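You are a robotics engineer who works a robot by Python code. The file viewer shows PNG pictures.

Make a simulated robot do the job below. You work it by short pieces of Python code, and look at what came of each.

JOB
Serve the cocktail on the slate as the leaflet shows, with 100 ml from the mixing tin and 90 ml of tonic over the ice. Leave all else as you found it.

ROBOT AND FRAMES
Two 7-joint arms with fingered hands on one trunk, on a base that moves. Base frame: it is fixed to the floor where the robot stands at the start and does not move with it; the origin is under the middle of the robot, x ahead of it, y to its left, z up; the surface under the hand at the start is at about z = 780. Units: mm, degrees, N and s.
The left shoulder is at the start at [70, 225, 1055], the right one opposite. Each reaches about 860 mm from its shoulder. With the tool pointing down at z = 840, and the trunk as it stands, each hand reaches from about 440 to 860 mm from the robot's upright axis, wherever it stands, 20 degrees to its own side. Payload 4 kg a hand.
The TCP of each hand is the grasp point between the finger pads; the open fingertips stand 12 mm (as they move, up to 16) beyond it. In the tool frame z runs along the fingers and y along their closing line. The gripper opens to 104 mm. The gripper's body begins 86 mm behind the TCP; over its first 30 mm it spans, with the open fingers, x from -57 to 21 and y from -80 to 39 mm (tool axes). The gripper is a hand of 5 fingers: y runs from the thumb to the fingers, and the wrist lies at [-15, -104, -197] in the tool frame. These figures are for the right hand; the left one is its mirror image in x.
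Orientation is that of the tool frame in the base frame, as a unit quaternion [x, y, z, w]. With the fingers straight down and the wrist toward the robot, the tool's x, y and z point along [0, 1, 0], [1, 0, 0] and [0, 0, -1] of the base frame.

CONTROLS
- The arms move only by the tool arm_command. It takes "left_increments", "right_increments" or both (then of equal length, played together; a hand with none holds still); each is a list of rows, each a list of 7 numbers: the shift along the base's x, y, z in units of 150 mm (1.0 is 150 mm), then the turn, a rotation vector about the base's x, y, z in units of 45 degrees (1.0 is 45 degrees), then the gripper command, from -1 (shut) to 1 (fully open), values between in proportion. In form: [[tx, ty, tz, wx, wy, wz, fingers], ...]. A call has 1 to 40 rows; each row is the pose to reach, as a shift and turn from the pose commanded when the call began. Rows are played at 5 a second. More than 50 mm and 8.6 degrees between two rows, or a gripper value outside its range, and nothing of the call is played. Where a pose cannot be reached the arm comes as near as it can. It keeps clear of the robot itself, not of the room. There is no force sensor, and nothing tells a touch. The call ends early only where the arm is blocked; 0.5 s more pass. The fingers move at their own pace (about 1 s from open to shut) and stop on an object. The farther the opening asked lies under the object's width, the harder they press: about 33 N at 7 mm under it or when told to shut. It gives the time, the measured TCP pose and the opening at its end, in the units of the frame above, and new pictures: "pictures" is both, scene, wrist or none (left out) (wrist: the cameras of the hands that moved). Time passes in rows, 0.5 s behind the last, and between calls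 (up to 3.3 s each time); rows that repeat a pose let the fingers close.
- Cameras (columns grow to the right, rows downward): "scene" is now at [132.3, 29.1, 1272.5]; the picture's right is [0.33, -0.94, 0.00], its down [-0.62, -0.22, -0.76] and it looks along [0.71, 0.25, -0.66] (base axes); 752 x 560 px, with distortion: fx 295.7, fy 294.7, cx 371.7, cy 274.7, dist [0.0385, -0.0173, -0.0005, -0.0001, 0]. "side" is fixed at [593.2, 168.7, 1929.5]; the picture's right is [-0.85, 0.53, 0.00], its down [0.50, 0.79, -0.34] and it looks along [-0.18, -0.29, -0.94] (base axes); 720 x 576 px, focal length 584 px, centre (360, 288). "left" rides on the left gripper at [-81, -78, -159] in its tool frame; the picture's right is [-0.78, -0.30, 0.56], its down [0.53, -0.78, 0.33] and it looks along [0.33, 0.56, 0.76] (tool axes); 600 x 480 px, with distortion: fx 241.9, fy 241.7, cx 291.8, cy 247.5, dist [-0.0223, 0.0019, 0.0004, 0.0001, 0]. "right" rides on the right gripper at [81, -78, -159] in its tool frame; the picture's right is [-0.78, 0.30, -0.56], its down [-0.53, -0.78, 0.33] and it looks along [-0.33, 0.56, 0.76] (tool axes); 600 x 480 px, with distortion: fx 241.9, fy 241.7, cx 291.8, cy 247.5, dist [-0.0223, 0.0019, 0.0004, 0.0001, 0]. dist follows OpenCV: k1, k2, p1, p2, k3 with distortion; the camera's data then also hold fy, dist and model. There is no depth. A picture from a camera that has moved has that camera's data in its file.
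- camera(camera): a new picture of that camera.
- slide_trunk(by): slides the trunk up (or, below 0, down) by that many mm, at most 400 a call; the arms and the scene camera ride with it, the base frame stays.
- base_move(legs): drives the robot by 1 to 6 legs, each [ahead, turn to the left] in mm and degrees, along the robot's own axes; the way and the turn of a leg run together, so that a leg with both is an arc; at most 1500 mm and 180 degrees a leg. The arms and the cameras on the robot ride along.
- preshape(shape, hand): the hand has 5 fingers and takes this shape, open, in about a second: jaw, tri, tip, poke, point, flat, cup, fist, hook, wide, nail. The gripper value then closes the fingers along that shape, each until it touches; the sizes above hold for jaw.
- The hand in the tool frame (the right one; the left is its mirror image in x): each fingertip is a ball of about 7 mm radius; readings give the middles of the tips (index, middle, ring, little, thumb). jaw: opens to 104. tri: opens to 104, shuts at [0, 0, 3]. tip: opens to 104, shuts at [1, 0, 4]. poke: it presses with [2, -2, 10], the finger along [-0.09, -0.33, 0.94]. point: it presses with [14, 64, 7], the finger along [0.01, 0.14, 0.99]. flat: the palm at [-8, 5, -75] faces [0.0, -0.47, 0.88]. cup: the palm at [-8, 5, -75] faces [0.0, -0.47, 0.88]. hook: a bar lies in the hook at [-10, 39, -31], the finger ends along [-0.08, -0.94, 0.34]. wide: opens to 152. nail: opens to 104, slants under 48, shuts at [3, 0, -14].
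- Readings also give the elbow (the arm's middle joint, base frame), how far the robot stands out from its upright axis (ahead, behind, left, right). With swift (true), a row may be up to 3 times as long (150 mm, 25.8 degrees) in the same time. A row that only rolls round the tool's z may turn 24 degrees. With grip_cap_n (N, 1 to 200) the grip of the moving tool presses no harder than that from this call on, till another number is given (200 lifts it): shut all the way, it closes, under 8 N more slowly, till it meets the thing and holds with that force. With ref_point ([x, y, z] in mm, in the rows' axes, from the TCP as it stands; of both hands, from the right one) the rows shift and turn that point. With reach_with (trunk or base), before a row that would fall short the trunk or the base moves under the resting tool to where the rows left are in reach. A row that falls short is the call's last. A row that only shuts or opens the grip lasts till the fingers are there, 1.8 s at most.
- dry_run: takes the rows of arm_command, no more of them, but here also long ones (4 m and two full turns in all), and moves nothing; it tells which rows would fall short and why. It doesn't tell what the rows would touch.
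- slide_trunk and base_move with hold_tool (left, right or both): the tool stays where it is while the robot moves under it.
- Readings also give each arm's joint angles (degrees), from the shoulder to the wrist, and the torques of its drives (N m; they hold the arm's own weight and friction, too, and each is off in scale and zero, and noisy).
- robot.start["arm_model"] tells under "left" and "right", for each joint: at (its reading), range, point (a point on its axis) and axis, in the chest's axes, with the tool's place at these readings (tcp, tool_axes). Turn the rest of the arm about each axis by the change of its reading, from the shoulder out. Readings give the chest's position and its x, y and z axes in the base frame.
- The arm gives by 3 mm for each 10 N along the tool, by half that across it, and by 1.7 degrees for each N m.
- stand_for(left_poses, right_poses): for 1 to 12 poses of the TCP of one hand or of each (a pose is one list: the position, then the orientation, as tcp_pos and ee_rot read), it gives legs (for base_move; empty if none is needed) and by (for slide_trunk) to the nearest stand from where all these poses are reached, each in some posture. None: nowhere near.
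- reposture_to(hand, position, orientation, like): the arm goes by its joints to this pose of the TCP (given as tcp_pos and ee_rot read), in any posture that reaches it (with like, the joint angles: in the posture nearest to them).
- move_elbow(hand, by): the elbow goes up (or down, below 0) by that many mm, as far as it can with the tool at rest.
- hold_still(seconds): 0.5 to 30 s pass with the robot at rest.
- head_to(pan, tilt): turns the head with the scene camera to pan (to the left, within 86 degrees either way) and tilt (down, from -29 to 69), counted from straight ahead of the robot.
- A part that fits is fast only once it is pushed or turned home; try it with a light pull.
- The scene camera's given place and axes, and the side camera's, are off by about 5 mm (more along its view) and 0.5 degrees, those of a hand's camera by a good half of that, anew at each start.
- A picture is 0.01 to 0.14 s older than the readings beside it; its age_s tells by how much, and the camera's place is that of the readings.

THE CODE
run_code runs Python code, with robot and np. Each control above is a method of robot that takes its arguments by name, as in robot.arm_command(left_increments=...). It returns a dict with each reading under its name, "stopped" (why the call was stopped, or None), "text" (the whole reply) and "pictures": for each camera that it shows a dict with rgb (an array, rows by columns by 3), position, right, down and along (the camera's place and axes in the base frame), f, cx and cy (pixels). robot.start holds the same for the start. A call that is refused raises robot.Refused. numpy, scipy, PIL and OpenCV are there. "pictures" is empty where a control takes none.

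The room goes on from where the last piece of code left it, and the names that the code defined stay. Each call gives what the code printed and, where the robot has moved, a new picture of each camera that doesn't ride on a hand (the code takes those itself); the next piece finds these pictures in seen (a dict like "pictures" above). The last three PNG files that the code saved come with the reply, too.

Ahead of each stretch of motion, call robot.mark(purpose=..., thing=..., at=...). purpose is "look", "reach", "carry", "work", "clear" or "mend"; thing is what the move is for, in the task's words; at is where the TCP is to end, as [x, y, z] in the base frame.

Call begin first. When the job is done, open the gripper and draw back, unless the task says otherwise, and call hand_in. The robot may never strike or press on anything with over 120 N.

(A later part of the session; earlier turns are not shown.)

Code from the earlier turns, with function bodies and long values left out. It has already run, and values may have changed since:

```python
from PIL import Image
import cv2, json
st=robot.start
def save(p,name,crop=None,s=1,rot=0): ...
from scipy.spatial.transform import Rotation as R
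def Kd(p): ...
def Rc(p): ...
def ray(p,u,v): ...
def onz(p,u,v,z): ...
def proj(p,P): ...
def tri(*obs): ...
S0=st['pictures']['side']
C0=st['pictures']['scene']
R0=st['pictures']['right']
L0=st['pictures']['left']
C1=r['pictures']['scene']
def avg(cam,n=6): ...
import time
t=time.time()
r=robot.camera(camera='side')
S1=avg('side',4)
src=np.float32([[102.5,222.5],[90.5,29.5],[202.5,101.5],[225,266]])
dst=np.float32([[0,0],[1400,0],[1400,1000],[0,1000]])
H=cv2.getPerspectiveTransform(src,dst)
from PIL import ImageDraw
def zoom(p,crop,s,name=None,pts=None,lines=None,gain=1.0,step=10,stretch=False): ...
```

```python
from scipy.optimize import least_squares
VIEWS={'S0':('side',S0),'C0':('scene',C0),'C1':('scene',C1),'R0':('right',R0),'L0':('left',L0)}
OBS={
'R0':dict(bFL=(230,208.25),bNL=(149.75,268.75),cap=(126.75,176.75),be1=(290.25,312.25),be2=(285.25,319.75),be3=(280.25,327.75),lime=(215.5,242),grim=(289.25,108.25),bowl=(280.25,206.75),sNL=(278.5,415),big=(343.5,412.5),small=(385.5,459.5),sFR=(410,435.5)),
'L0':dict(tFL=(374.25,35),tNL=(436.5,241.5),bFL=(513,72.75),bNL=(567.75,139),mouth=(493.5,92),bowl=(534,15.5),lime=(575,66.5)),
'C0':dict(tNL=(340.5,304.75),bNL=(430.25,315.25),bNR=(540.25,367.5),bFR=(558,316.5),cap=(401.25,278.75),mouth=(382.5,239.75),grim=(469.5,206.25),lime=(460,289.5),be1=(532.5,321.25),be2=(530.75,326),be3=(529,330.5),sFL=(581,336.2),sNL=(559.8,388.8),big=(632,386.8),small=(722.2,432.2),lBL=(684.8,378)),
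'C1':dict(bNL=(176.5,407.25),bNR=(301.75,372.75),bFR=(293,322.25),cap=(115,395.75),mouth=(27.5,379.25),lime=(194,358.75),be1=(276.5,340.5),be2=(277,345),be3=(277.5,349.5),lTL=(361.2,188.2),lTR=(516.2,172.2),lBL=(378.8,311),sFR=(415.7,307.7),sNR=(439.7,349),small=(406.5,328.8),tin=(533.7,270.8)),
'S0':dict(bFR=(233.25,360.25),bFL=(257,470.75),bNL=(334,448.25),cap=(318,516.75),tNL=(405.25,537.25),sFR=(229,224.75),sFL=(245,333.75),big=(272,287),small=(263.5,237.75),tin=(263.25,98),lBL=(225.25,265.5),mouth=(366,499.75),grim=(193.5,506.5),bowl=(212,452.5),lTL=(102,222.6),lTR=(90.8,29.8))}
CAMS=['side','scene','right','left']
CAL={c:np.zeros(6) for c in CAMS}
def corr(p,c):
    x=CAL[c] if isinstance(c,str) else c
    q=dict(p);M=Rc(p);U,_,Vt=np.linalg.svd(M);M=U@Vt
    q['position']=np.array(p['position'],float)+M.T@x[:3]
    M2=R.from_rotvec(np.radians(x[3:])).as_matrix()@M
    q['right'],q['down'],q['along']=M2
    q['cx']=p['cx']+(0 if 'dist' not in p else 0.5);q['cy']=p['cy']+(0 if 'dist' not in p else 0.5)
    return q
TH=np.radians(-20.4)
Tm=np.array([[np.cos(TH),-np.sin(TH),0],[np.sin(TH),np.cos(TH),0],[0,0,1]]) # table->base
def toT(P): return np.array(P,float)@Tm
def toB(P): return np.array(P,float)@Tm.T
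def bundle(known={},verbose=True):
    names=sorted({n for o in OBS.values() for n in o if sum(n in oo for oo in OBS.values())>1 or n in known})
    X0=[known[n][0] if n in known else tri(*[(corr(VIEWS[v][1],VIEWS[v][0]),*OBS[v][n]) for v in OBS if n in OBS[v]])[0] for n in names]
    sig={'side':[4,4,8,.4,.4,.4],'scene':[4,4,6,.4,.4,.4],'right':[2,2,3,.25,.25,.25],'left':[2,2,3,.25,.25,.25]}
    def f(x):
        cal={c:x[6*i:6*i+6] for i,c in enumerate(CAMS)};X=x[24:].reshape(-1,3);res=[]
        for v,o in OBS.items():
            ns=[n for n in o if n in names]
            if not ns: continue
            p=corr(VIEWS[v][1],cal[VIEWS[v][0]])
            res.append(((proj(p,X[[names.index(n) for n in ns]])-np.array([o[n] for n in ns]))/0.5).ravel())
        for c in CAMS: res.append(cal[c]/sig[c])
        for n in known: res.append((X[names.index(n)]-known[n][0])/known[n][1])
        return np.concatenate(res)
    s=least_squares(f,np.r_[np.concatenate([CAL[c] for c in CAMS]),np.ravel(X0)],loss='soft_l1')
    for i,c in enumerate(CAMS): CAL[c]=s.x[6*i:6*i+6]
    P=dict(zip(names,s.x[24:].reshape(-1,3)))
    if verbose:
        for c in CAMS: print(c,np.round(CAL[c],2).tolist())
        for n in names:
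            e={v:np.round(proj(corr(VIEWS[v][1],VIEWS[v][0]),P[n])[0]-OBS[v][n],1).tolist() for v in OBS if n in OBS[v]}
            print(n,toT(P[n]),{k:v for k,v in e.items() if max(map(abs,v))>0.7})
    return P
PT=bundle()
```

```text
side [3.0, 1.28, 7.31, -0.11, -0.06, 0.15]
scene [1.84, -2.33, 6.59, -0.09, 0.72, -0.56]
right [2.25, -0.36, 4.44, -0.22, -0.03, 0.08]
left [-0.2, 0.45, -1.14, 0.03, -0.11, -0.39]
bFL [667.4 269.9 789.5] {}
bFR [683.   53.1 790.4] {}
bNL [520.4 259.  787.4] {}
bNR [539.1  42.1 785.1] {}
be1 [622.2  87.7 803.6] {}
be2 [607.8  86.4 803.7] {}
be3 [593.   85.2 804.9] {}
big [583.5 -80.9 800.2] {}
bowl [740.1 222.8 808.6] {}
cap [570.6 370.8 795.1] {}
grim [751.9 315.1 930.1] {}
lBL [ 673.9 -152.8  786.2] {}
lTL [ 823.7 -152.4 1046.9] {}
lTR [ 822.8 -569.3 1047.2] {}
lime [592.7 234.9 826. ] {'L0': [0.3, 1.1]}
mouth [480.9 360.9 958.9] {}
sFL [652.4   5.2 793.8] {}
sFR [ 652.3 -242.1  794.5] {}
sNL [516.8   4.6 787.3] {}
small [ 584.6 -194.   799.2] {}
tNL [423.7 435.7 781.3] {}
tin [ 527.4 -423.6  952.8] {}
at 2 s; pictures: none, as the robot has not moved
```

```python
AM=st['arm_model']
LAST=dict(st)
def upd(r):
    global LAST
    if 'left_tcp_pos' in r: LAST=r
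    if r.get('stopped'): print('STOPPED:',r['stopped'])
    return r
def pose(h,r=None):
    r=r or LAST
    return toT(r[h+'_tcp_pos']),Tm.T@R.from_quat(r[h+'_ee_rot']).as_matrix()
def show(r=None):
    r=r or LAST
    print('t',r['time_s'],'base',r['robot x, y, heading'],'chest',r['chest position'])
    for h in('left','right'):
        p,M=pose(h,r);print(h,p,'z',np.round(M[:,2],2).tolist(),'y',np.round(M[:,1],2).tolist(),'w',r[h+'_gripper_width'],r[h+'_shape'],'q',r[h+'_joint angles'],'el',toT(r[h+'_elbow']))
for h in('left','right'): print(h,toT(st[h+'_tcp_pos']))
print('chair',[toT(onz(S0,*uv,z)) for uv,z in (((325,135),100),((315,2),620),((395,80),450))],'round table',[toT(onz(S0,*uv,750)) for uv in ((570,30),(610,85))])
robot.mark(purpose="reach",thing="glass",at=toB([488,395,1011]).tolist())
r=upd(robot.base_move(legs=[[0,-20.4]]))
C2=r['pictures']['scene'];show()
```

```text
left [ 320.3  540.1 1011.3]
right [539.7 157.4 959.4]
chair [array([ 362.7, -908. ,  100. ]), array([  345.1, -1000.8,   620. ]), array([ 138.6, -817.7,  450. ])] round table [array([-263.8, -639.1,  750. ]), array([-304.1, -454.5,  750. ])]
t 3.7 base [0.8, -0.6, -20.3] chest [0.4, 0.3, 1055.4]
left [ 487.1  395.  1011.4] z [0.0, 0.0, -1.0] y [1.0, 0.0, 0.0] w 103.8 jaw q [53.5, 64.0, -11.6, 111.2, 68.6, -104.5, 24.9] el [201.3 523.  983.8]
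right [561.  -39.2 958.6] z [0.0, 0.0, -1.0] y [1.0, 0.0, 0.0] w 103.5 jaw q [87.5, 23.1, -68.6, 102.3, -124.8, 99.9, -110.9] el [ 380.7 -337.7 1049.1]
at 4 s; pictures: scene, side
```

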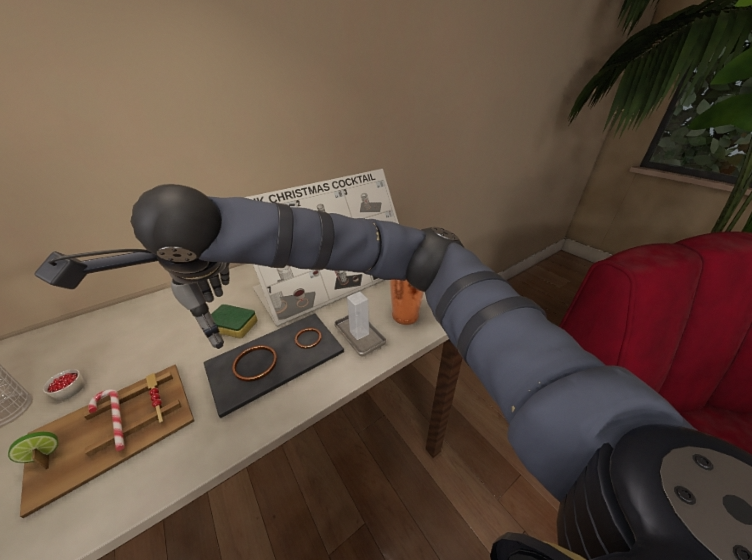

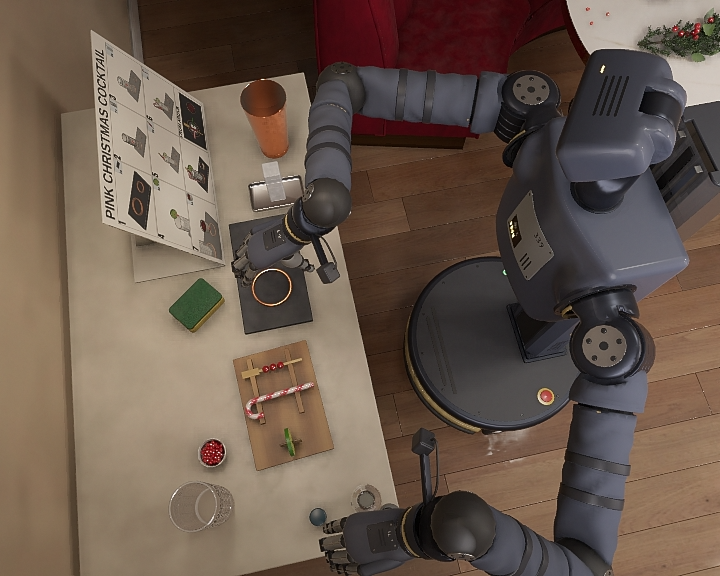

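```python
S2=avg('side',3);C2=avg('scene',3);R2=avg('right',3);L2=avg('left',3)
save(R2,'a.png',None,2);save(L2,'b.png',None,2)
zoom(C2,(190,260,460,425),5,'c.png')
```

```text
at 4 s; pictures: a.png, b.png, c.png
```

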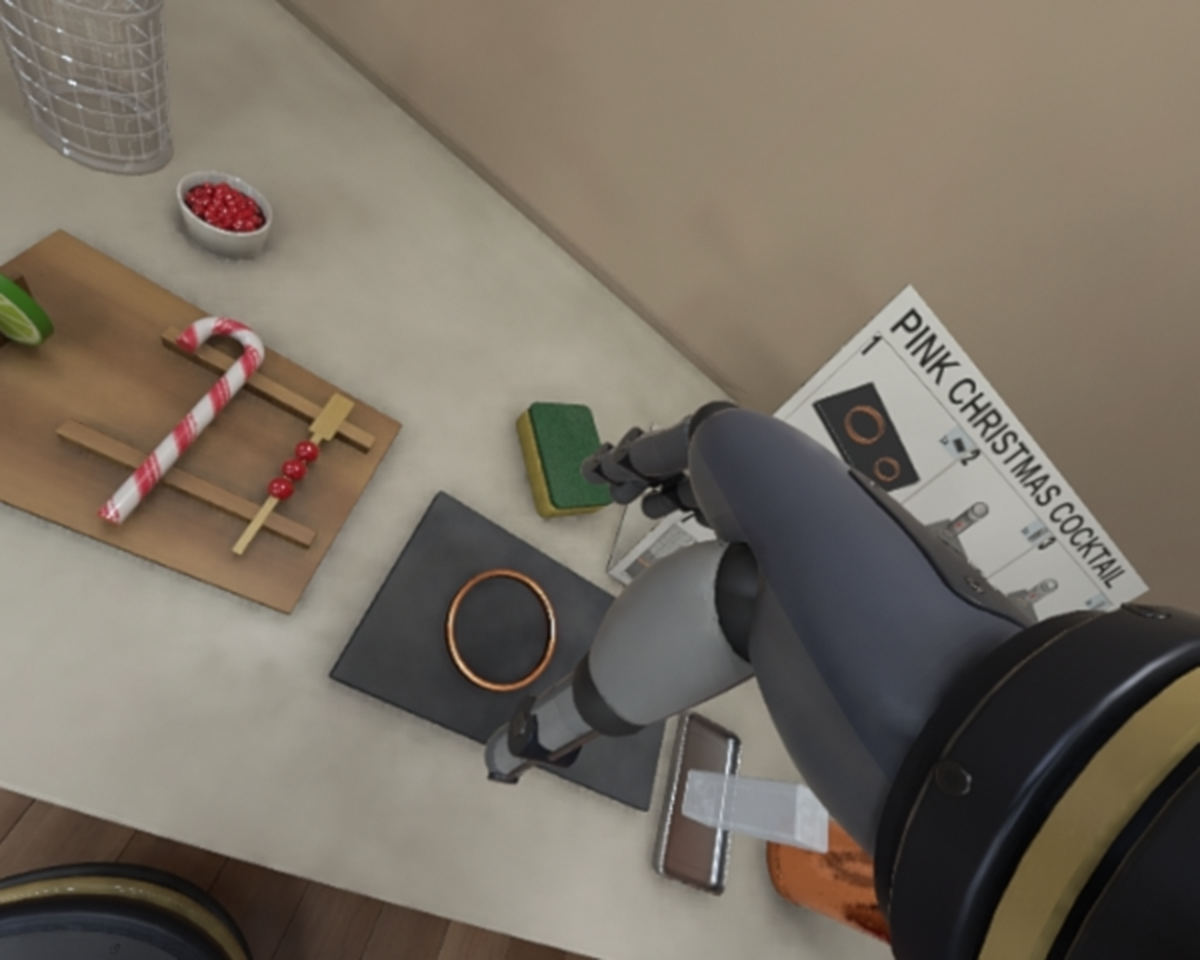

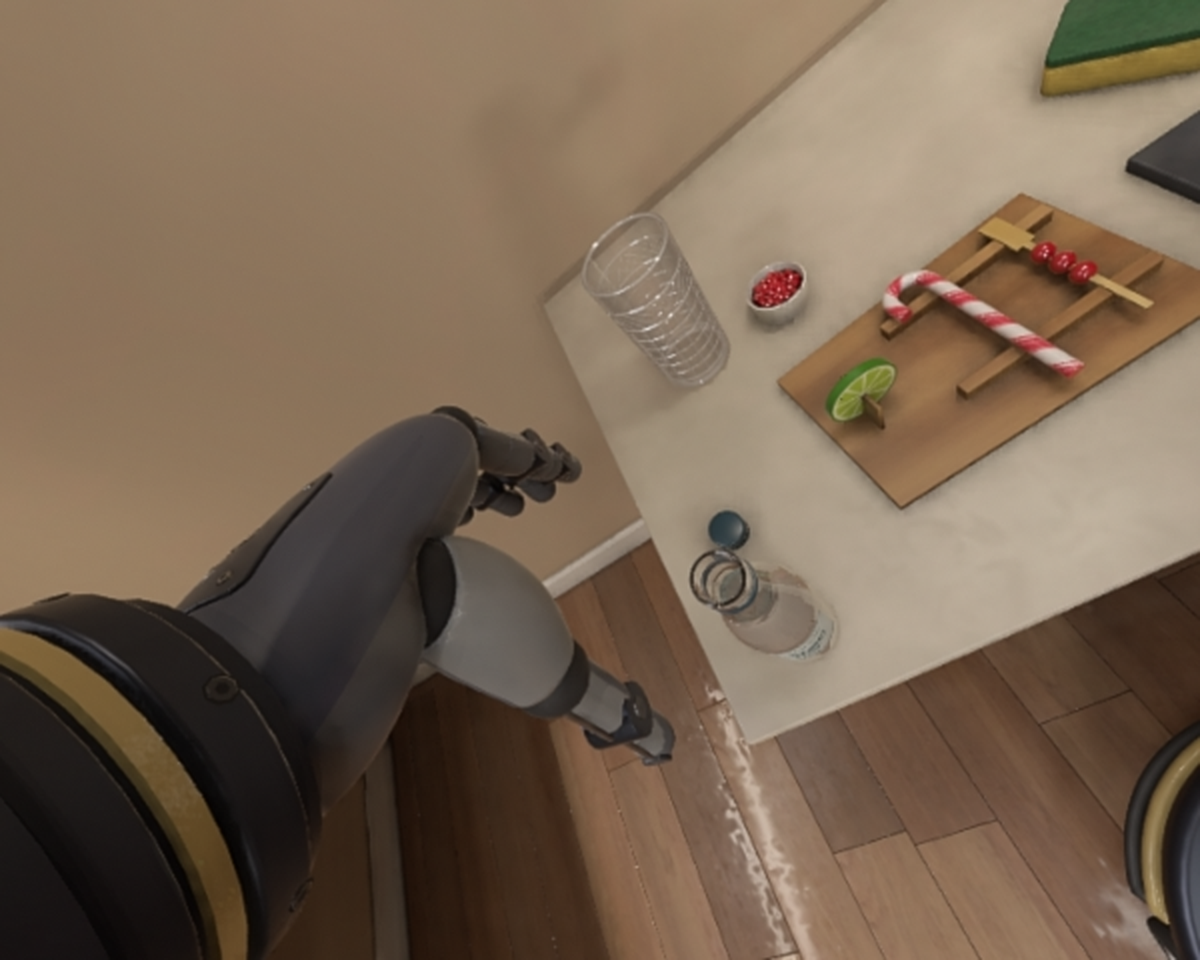

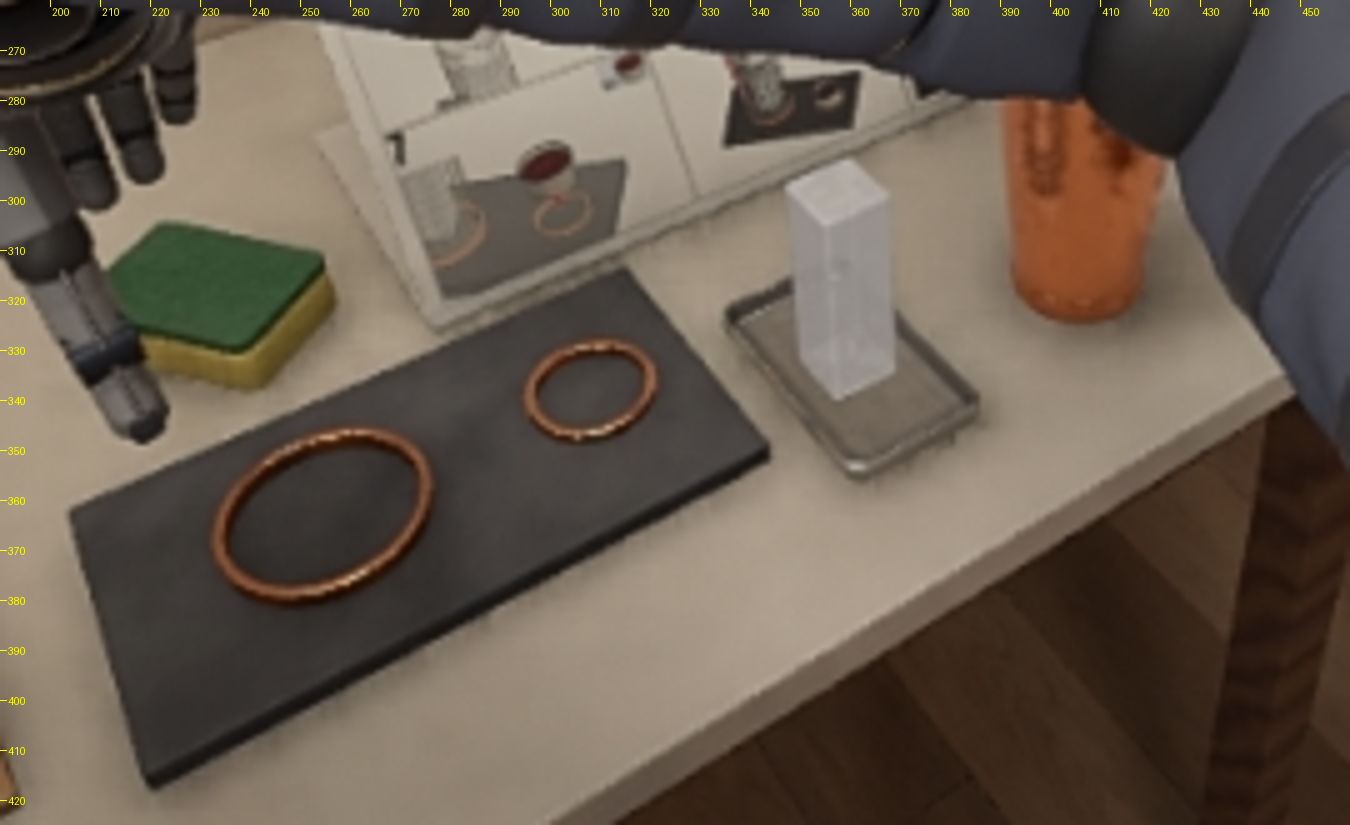

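```python
zoom(S2,(220,330,345,480),8,'a.png');zoom(S2,(220,150,330,345),6,'b.png')
zoom(C2,(0,350,210,525),6,'c.png')
```

```text
at 4 s; pictures: a.png, b.png, c.png
```

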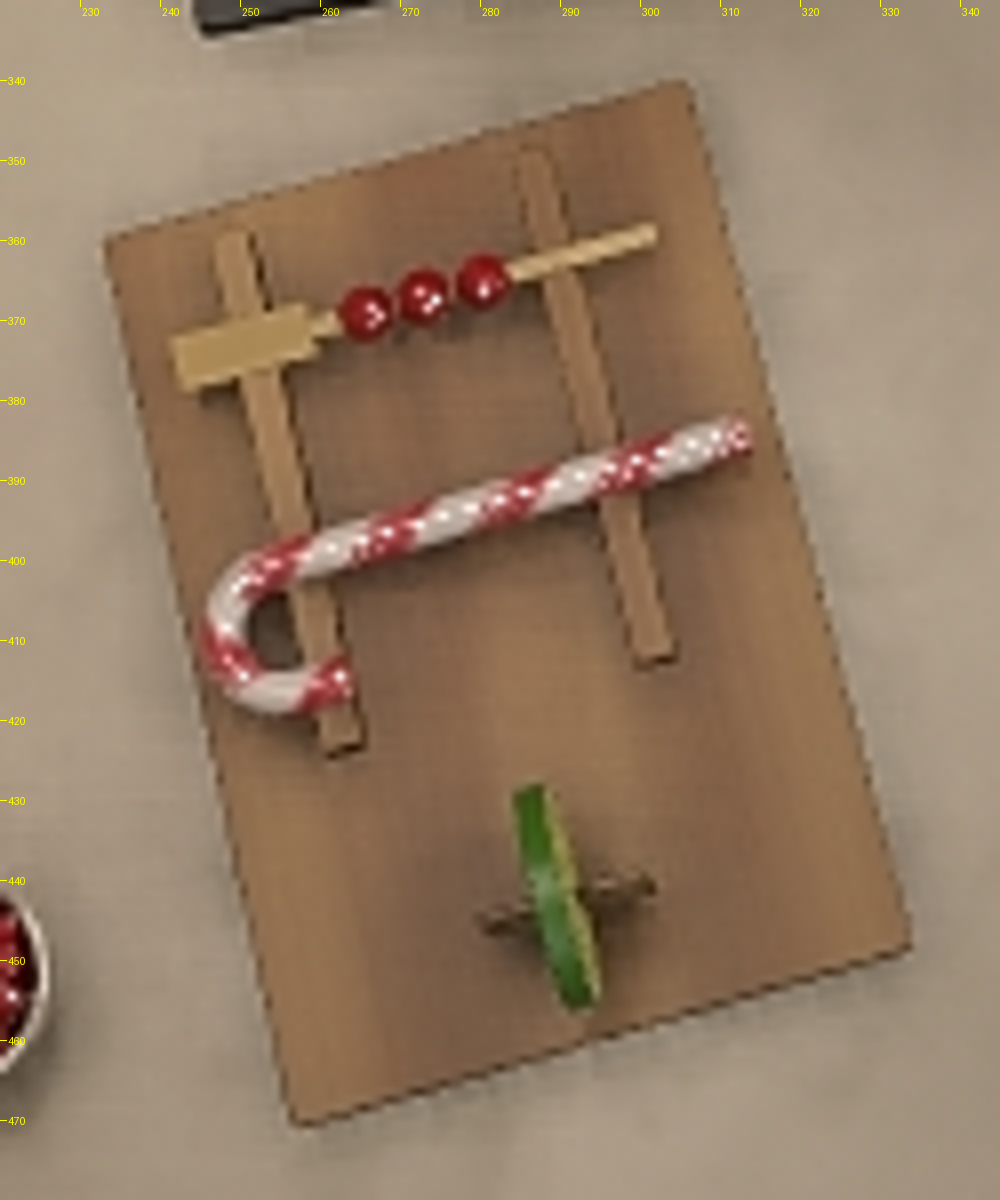

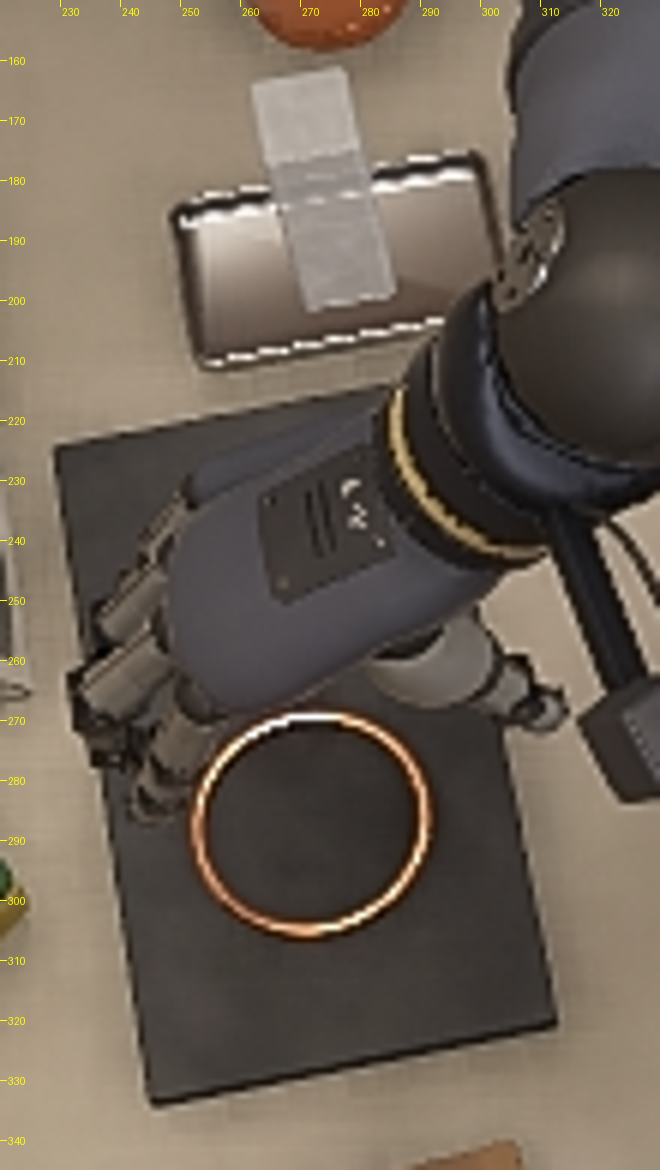

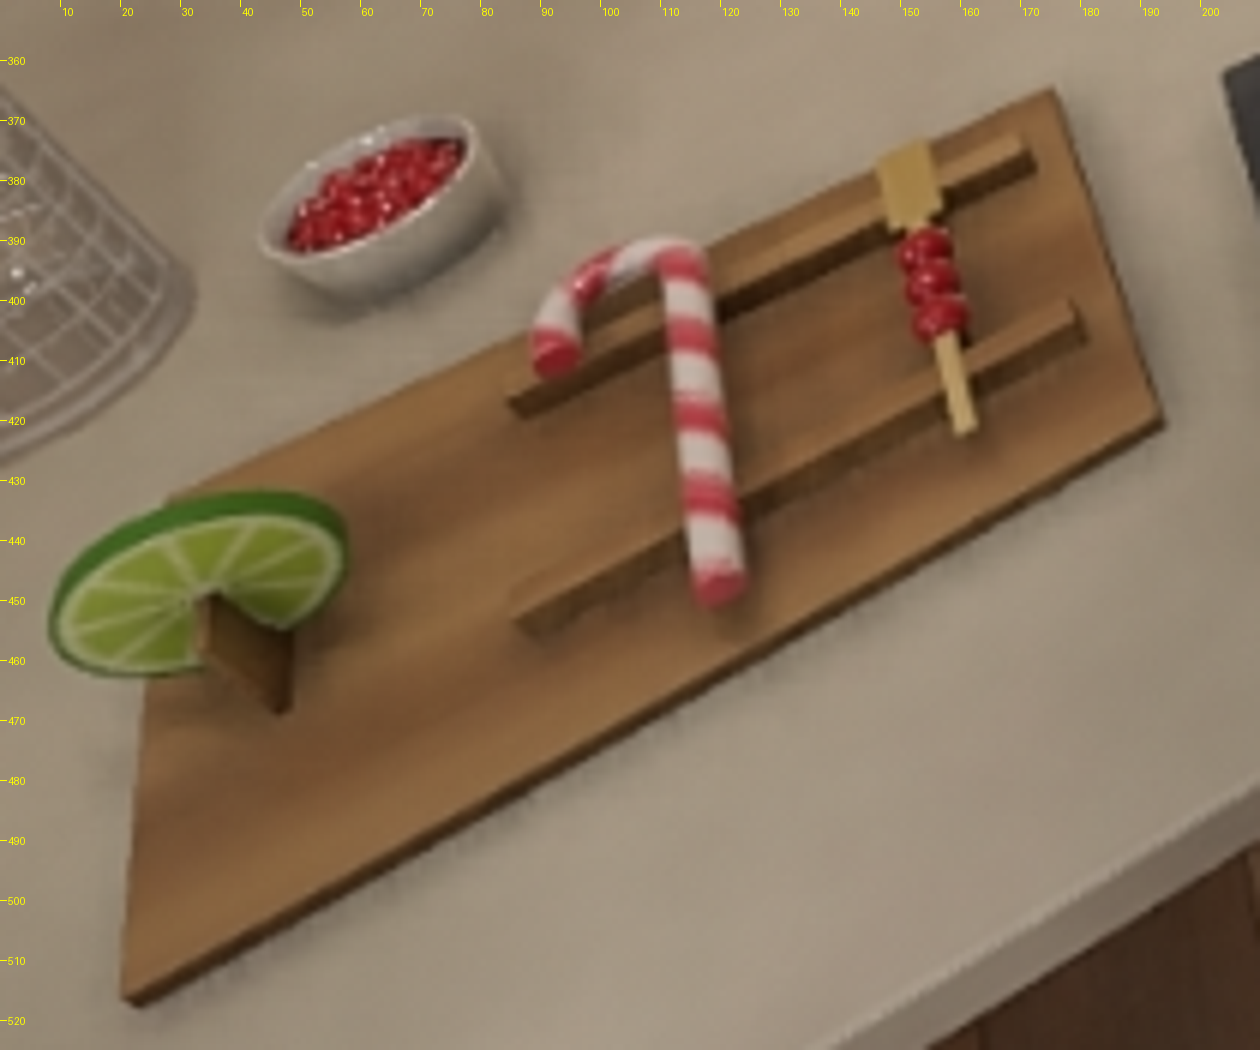

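```python
VIEWS.update({'C2':('scene',C2),'R2':('right',R2),'L2':('left',L2)})
VIEWS['S0']=('side',S2)
h2=lambda d:{k:(v[0]/2,v[1]/2) for k,v in d.items()}
cz=lambda d,x0,y0,s:{k:(x0+v[0]/s,y0+v[1]/s) for k,v in d.items()}
OBS['R2']=h2(dict(bFL=(61,230),bFR=(403,426),bNR=(290,611),be1=(307,452),be2=(294,469),be3=(281,488),bowl=(224,204),sFL=(441,491),sNL=(330,675),sNR=(648,809),big=(501,630),lTL=(910,285),lTR=(1149,589),lBL=(607,572)))
OBS['L2']=h2(dict(bFL=(778,381),bNL=(902,506),bFR=(1021,193),be1=(1044,253),be2=(1063,263),be3=(1082,272),bowl=(777,287),cap=(727,527),mouth=(717,577),grim=(626,255),tFL=(542,302),tNL=(749,742),sFL=(1127,161),lime=(865,392)))
OBS['C2']={**cz(dict(sFL=(68,512),sNL=(148,780),sNR=(770,447),sFR=(624,266),big=(323,515),small=(590,390),lBL=(436,331),iFL=(786,184),iFR=(850,158),iNR=(889,197),iNL=(825,226),jNL=(838,401),jNR=(896,371)),190,260,5),
 **cz(dict(bNL=(121,997),bNR=(1162,413),bFR=(1054,87),be1=(926,252),be2=(932,284),be3=(940,316),bowl=(369,190),lime=(203,585)),0,350,6)}
OBS['S0'].update(cz(dict(bFR=(103,241),bNR=(688,78),bNL=(913,944),bFL=(295,1128),be1=(366,314),be2=(424,298),be3=(484,281)),220,330,8))
OBS['S0'].update(cz(dict(sFR=(54,447),sFL=(151,1103),sNL=(557,1021),big=(311,825),iFR=(250,83),iNR=(344,66),iFL=(267,165),iNL=(361,149),jNL=(397,297)),220,150,6))
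def mosaic(items,name,w=10,s=8,cols=8):
    W=2*w*s;rows=(len(items)+cols-1)//cols
    M=Image.new('RGB',(cols*(W+4),rows*(W+4)));d=ImageDraw.Draw(M)
    for i,(lab,p,(u,v)) in enumerate(items):
        im=Image.fromarray(p['rgb']).transform((W,W),Image.AFFINE,(1/s,0,u-w,0,1/s,v-w),Image.BICUBIC)
        x,y=(i%cols)*(W+4),(i//cols)*(W+4);M.paste(im,(x,y));d.text((x+2,y+2),lab,fill=(255,255,0))
        d.ellipse([x+W/2-1.5,y+W/2-1.5,x+W/2+1.5,y+W/2+1.5],fill=(0,255,255))
    M.save(name)
it=[(v+' '+n,VIEWS[v][1],OBS[v][n]) for v in OBS for n in OBS[v] if n[0] in 'bstl' and n not in('big','small','bowl','tin','be1','be3')]
print(len(it))
mosaic(it[:40],'a.png');mosaic(it[40:],'b.png')
```

```text
70
at 4 s; pictures: a.png, b.png
```

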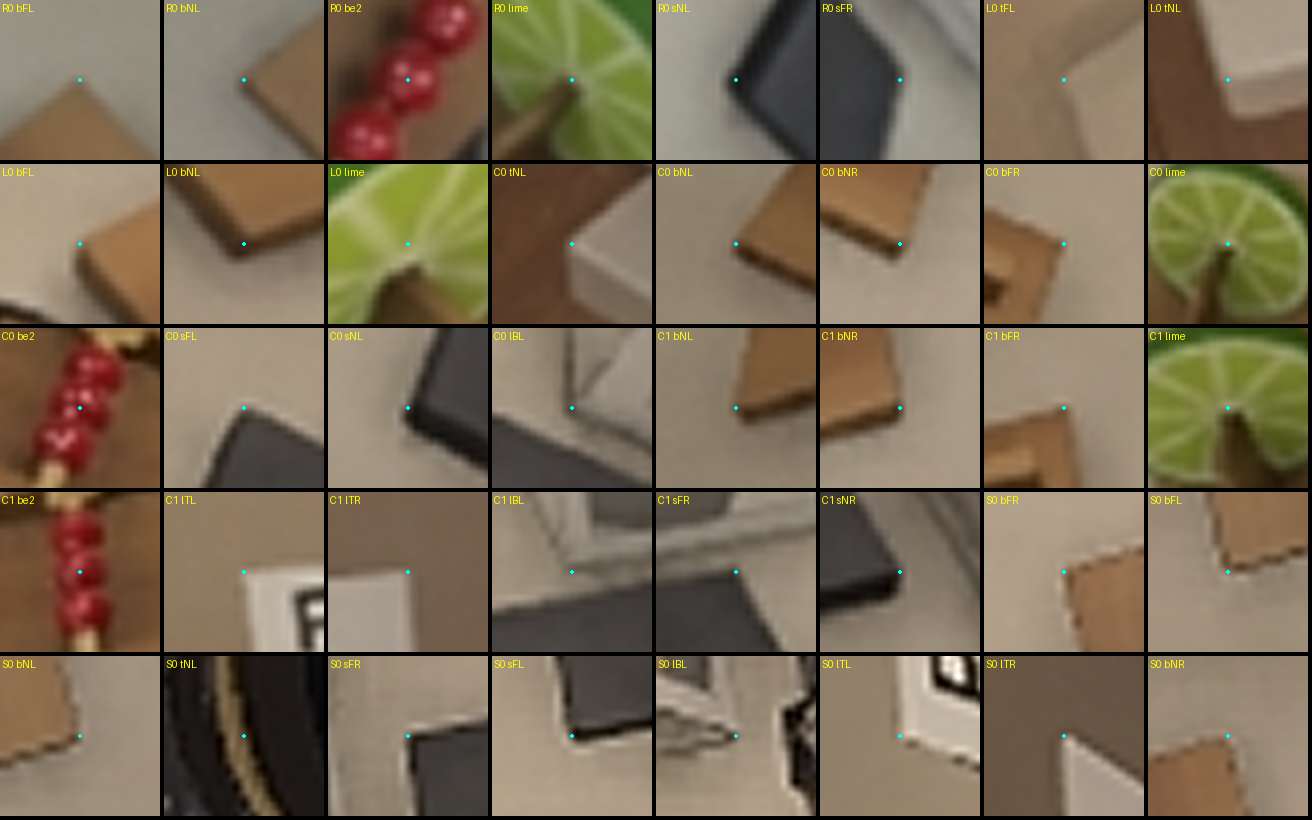

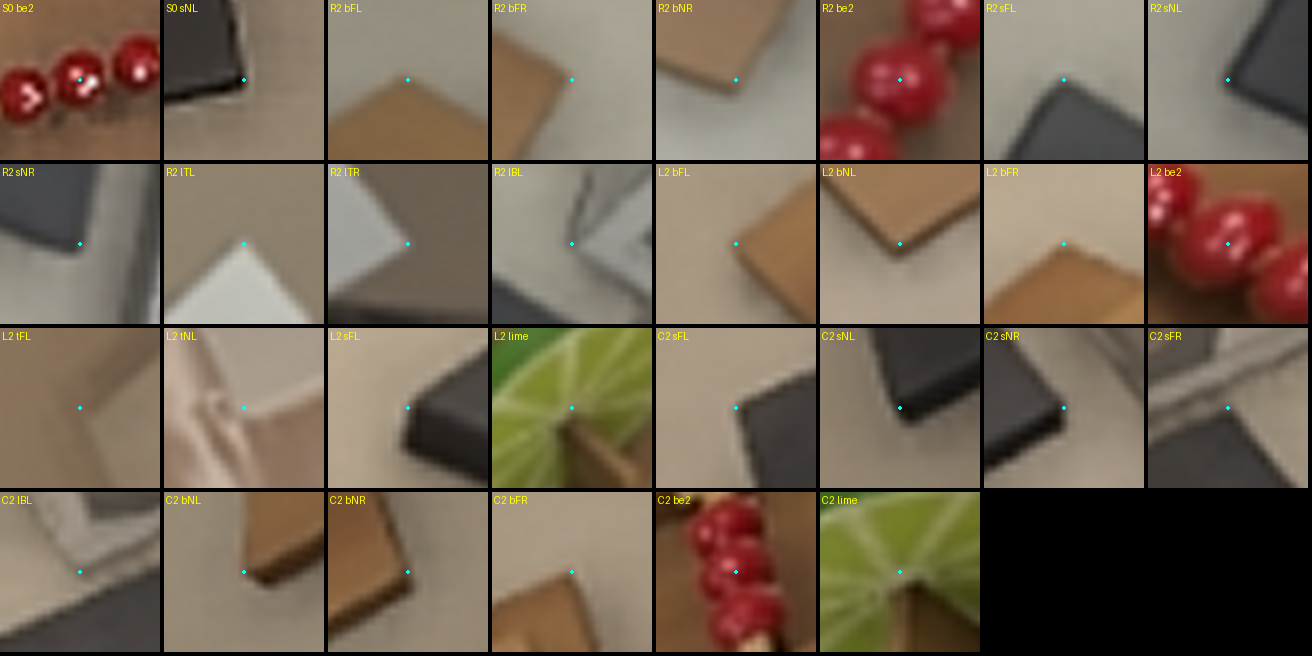

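```python
def adj(v,n,du,dv): OBS[v][n]=(OBS[v][n][0]+du,OBS[v][n][1]+dv)
adj('R0','sNL',1.0,0);adj('S0','sFL',-0.3,-0.5);adj('R2','sNL',0.7,0);adj('L0','lime',0.5,1.5);adj('L2','lime',-0.7,0.5);adj('C2','lime',0.5,0.5);adj('R2','bFL',-0.3,-0.3)
LEVEL=[['bFL','bFR','bNL','bNR'],['sFL','sFR','sNL','sNR'],['tFL','tNL'],['big','small'],['iFL','iFR','iNL','iNR'],['lTL','lTR'],['be1','be2','be3']]
VOFF={}
def cv_(v):
    c,p=VIEWS[v];return corr(p,CAL[c]+VOFF.get(v,np.zeros(6)))
def bundle(known={},verbose=True):
    names=sorted({n for o in OBS.values() for n in o if sum(n in oo for oo in OBS.values())>1 or n in known})
    X0=[known[n][0] if n in known else tri(*[(cv_(v),*OBS[v][n]) for v in OBS if n in OBS[v]])[0] for n in names]
    sig={'side':[4,4,8,.4,.4,.4],'scene':[4,4,6,.4,.4,.4],'right':[2,2,3,.25,.25,.25],'left':[2,2,3,.25,.25,.25]}
    vs=list(OBS);nv=len(vs);o0=24+6*nv
    def f(x):
        cal={c:x[6*i:6*i+6] for i,c in enumerate(CAMS)};X=x[o0:].reshape(-1,3);res=[]
        for j,v in enumerate(vs):
            o=OBS[v];ns=[n for n in o if n in names];off=x[24+6*j:30+6*j]
            res.append(off/[.4,.4,.4,.08,.08,.08])
            if not ns: continue
            p=corr(VIEWS[v][1],cal[VIEWS[v][0]]+off)
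            res.append(((proj(p,X[[names.index(n) for n in ns]])-np.array([o[n] for n in ns]))/0.4).ravel())
        for c in CAMS: res.append(cal[c]/sig[c])
        for g in LEVEL:
            z=np.array([X[names.index(n),2] for n in g if n in names]);res.append((z-z.mean())/0.3)
        for n in known: res.append((X[names.index(n)]-known[n][0])/known[n][1])
        return np.concatenate(res)
    s=least_squares(f,np.r_[np.concatenate([CAL[c] for c in CAMS]),np.concatenate([VOFF.get(v,np.zeros(6)) for v in vs]),np.ravel(X0)],loss='soft_l1',f_scale=2)
    for i,c in enumerate(CAMS): CAL[c]=s.x[6*i:6*i+6]
    for j,v in enumerate(vs): VOFF[v]=s.x[24+6*j:30+6*j]
    P=dict(zip(names,s.x[o0:].reshape(-1,3)))
    if verbose:
        for c in CAMS: print(c,np.round(CAL[c],2).tolist())
        for n in names:
            e={v:np.round(proj(cv_(v),P[n])[0]-OBS[v][n],1).tolist() for v in OBS if n in OBS[v]}
            print(n,toT(P[n]),{k:v for k,v in e.items() if max(map(abs,v))>0.7})
    return P
PT=bundle()
```

```text
side [4.87, 0.96, 7.38, -0.08, 0.08, 0.08]
scene [3.1, -1.94, 6.95, -0.03, 0.72, -0.64]
right [3.56, 0.05, 6.24, -0.23, 0.15, -0.02]
left [-0.88, 1.0, -2.12, 0.12, -0.11, -0.31]
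bFL [669.4 269.7 786.9] {}
bFR [685.5  51.5 786.9] {}
bNL [520.9 258.7 786.9] {'C2': [0.8, 0.0]}
bNR [537.4  41.  786.8] {}
be1 [622.4  86.9 801.8] {}
be2 [608.2  85.9 801.9] {}
be3 [594.2  84.7 802. ] {}
big [584.  -80.7 797.4] {'C0': [-1.6, 0.1], 'S0': [0.8, -0.4], 'R2': [1.1, -0.1], 'C2': [0.9, -0.1]}
bowl [740.8 223.1 807.8] {}
cap [571.8 370.9 793.3] {}
grim [753.5 314.4 928.1] {}
iFL [ 556.6 -283.3  888.3] {}
iFR [ 557.2 -315.6  888.2] {}
iNL [ 524.5 -282.6  888.3] {}
iNR [ 525.1 -314.9  888.3] {}
jNL [ 524.6 -283.2  785.7] {}
lBL [ 675.9 -154.7  782.4] {}
lTL [ 825.3 -154.9 1044.5] {}
lTR [ 824.6 -573.2 1044.5] {}
lime [594.  234.2 823.5] {}
mouth [482.  361.  957.9] {}
sFL [654.9   3.6 789.2] {}
sFR [ 654.6 -245.3  789.3] {'C2': [0.9, 0.5]}
sNL [516.3   3.5 788.8] {'R0': [-0.1, 1.5], 'C0': [1.0, -0.5]}
sNR [ 518.1 -245.7  789.1] {}
small [ 585.1 -194.9  797.1] {}
tFL [1007.4  440.5  777.2] {'L0': [-0.3, -1.0], 'L2': [0.4, 0.9]}
tNL [424.8 436.2 777.3] {}
tin [ 528.  -426.5  949.7] {}
at 4 s; pictures: none, as the robot has not moved
```

```python
def circ(c,r,z,n=72):
    t=np.linspace(0,2*np.pi,n+1);return np.c_[c[0]+r*np.cos(t),c[1]+r*np.sin(t),np.full(n+1,z)]
def pT(p,P): return proj(p,toB(P))
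def over(p,curves,s=6,pad=12,**k):
    L=[pT(p,c) for c in curves];A=np.vstack(L);H_,W_=p['rgb'].shape[:2]
    crop=(int(max(0,A[:,0].min()-pad)),int(max(0,A[:,1].min()-pad)),int(min(W_,A[:,0].max()+pad)),int(min(H_,A[:,1].max()+pad)))
    return zoom(p,crop,s,None,lines=L,**k)
def hcat(ims,name):
    M=Image.new('RGB',(sum(i.width for i in ims),max(i.height for i in ims)));x=0
    for i in ims: M.paste(i,(x,0));x+=i.width
    M.save(name)
G=[753.5,314.4]
cs=[circ(G,39,928),circ(G,33,779)]
hcat([over(cv_(v),cs,5) for v in('R0','L2','S0','C0')],'a.png')
cs=[circ([584,-80.7],39,797.4),circ([585,-195],25.5,797.4)]
hcat([over(cv_(v),cs,5) for v in('R0','C2','S0')],'b.png')
T=[528,-426.5]
cs=[circ(T,43,949.7),circ(T,30,779)]
hcat([over(cv_(v),cs,6) for v in('C1','C2','S0')],'c.png')
```

```text
at 4 s; pictures: a.png, b.png, c.png
```

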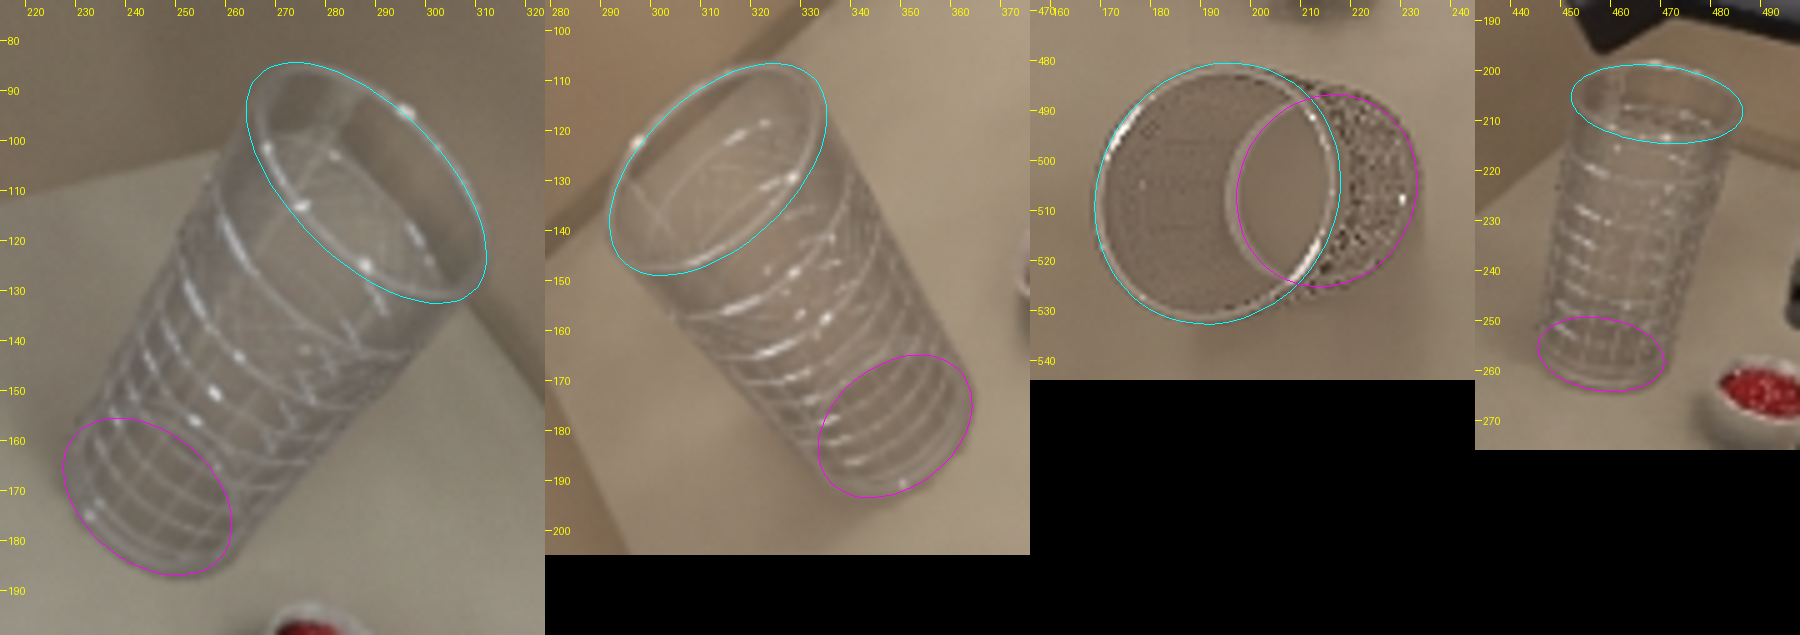

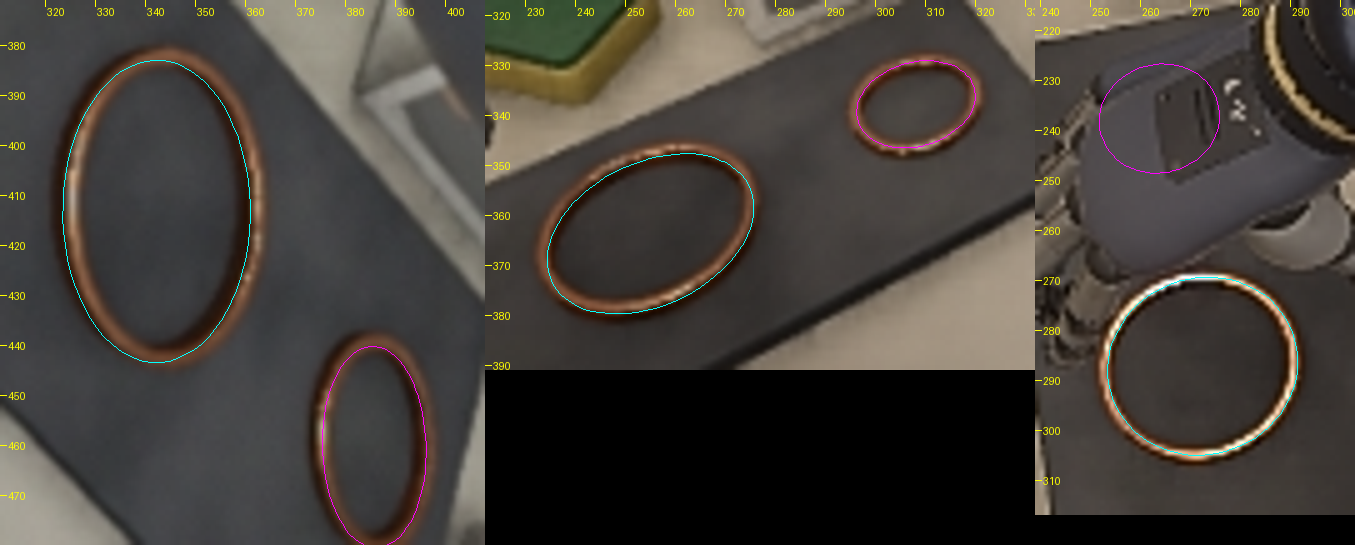

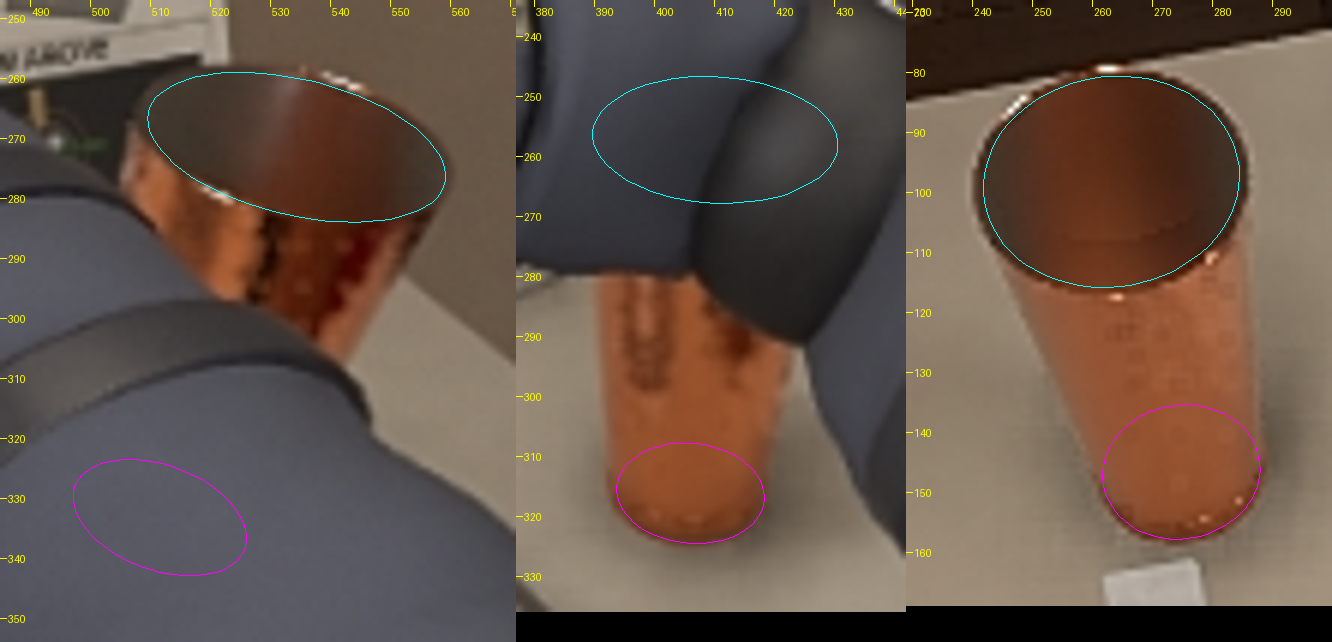

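```python
from scipy.spatial.transform import Slerp
from scipy.interpolate import PchipInterpolator
def chest(r=None):
    r=r or LAST
    return toT(r['chest position']),Tm.T@np.array(r['chest axes']).T
def fk(h,q):
    m=AM[h];Rm=np.eye(3);t=np.zeros(3);pts=[]
    for i in range(7):
        a=np.array(m['axis'][i]);a=a/np.linalg.norm(a);p=np.array(m['point'][i]);pts.append(Rm@p+t)
        Ri=R.from_rotvec(a*np.radians(q[i]-m['at'][i])).as_matrix()
        t=t+Rm@(p-Ri@p);Rm=Rm@Ri
    return Rm@np.array(m['tcp'])+t,Rm@np.array(m['tool_axes']).T,np.array(pts)
def ik(h,p,M,q0,ch=None,wq=0.02):
    c,C=ch or chest();pl=C.T@(np.array(p)-c);Ml=C.T@M;rg=np.array(AM[h]['range'])
    def f(q):
        a,B,_=fk(h,q);return np.r_[a-pl,200*R.from_matrix(B@Ml.T).as_rotvec(),wq*(q-q0)]
    s=least_squares(f,np.clip(q0,rg[:,0]+2.1,rg[:,1]-2.1),bounds=(rg[:,0]+2,rg[:,1]-2))
    return s.x,np.linalg.norm(s.fun[:6]),fk(h,s.x)[2]@C.T+c
def frame(z,y):
    z=np.array(z,float);z/=np.linalg.norm(z);y=np.array(y,float);y-=z*(y@z);y/=np.linalg.norm(y);return np.c_[np.cross(y,z),y,z]
def rot(ax,deg):
    ax=np.array({'a':[1,0,0],'l':[0,1,0],'z':[0,0,1]}[ax] if isinstance(ax,str) else ax,float);return R.from_rotvec(ax/np.linalg.norm(ax)*np.radians(deg)).as_matrix()
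def down(yaw=0): return rot('z',yaw)@frame([0,0,-1],[1,0,0])
GR={'left':1.0,'right':1.0}
def path(h,wps,v=35,w=6.5,n=None,start=None,ease=True):
    """wps: list of (pos,M,grip); a smooth path through them, sampled into rows"""
    p0,M0=start or pose(h);P=[p0];Ms=[M0];g=[GR[h]]
    for p,M,gg in wps:
        P.append(P[-1] if p is None else np.array(p,float));Ms.append(Ms[-1] if M is None else M);g.append(g[-1] if gg is None else gg)
    P=np.array(P);Rs=R.from_matrix(Ms)
    d=[max(np.linalg.norm(P[i+1]-P[i])/v,np.degrees((Rs[i+1]*Rs[i].inv()).magnitude())/w,0.3) for i in range(len(P)-1)]
    s=np.r_[0,np.cumsum(d)];S=np.linspace(0,s[-1],600)
    PP=PchipInterpolator(s,P)(S) if len(P)>2 else P[0]+np.outer(S/s[-1],P[1]-P[0]);RR=Slerp(s,Rs)(S);gg=np.interp(S,s,g)
    dd=np.maximum(np.maximum(np.linalg.norm(np.diff(PP,axis=0),axis=1)/v,np.degrees((RR[1:]*RR[:-1].inv()).magnitude())/w),1e-6)
    c=np.r_[0,np.cumsum(dd)]
    N=n or int(np.ceil(c[-1]+(2 if ease else 0)))
    N=max(N,1)
    if ease and N>2:
        k=min(2.5,N/2);tt=np.arange(N)+0.5;vel=np.minimum(1,np.minimum(tt/k,(N-tt)/k));u=np.cumsum(vel)/vel.sum()
    else: u=np.arange(1,N+1)/N
    Si=np.clip(np.interp(u*c[-1],c,S),0,s[-1]);Si[-1]=s[-1]
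    Pi=np.c_[[np.interp(Si,S,PP[:,j]) for j in range(3)]].T
    return list(zip(Pi,Slerp(s,Rs)(Si).as_matrix(),np.interp(Si,s,g)))
def rows(h,tr):
    p0,M0=pose(h)
    return [[*map(float,toB(p-p0)/150),*map(float,toB(np.degrees(R.from_matrix(M@M0.T).as_rotvec()))/45),float(np.clip(g,-1,1))] for p,M,g in tr]
def mk(L,Rr):
    n=max(len(L or []),len(Rr or []));k={}
    for h,t in(('left',L),('right',Rr)):
        if t: k[h+'_increments']=rows(h,t+[t[-1]]*(n-len(t)))
    return k
def dry(L=None,Rr=None): print(robot.dry_run(**mk(L,Rr))['text'])
def go(L=None,Rr=None,**kw):
    r=upd(robot.arm_command(**mk(L,Rr),**kw))
    for h,t in(('left',L),('right',Rr)):
        if t:
            GR[h]=float(t[-1][2]);p,M=pose(h);print(h,'err',p-t[-1][0],np.degrees(R.from_matrix(M@t[-1][1].T).as_rotvec()))
    show();return r
def mark(purpose,thing,p): robot.mark(purpose=purpose,thing=thing,at=[float(round(x,1)) for x in toB(p)])
def gw(w,full=104): return 2*w/full-1
for h in('left','right'):
    a,B,pts=fk(h,LAST[h+'_joint angles']);c,C=chest();print(h,C@a+c,pose(h)[0])
mark('reach','glass',[753.5,314,905])
r=upd(robot.preshape(shape='tri',hand='left'));print(r['left_fingertips'],r['left_gripper_width'])
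save(robot.camera(camera='left')['pictures']['left'],'a.png',None,1.5)
```

```text
left [ 487.8  395.2 1011.5] [ 487.1  395.  1011.4]
right [560.  -40.4 961.2] [561.  -39.2 958.6]
[[-8.0, 57.6, 2.4], [9.6, 58.8, 4.6], [25.1, -6.7, -52.9], [37.0, -8.9, -56.5], [0.1, -59.3, 1.8]] 102.1
at 5 s; pictures: scene, side, a.png
```

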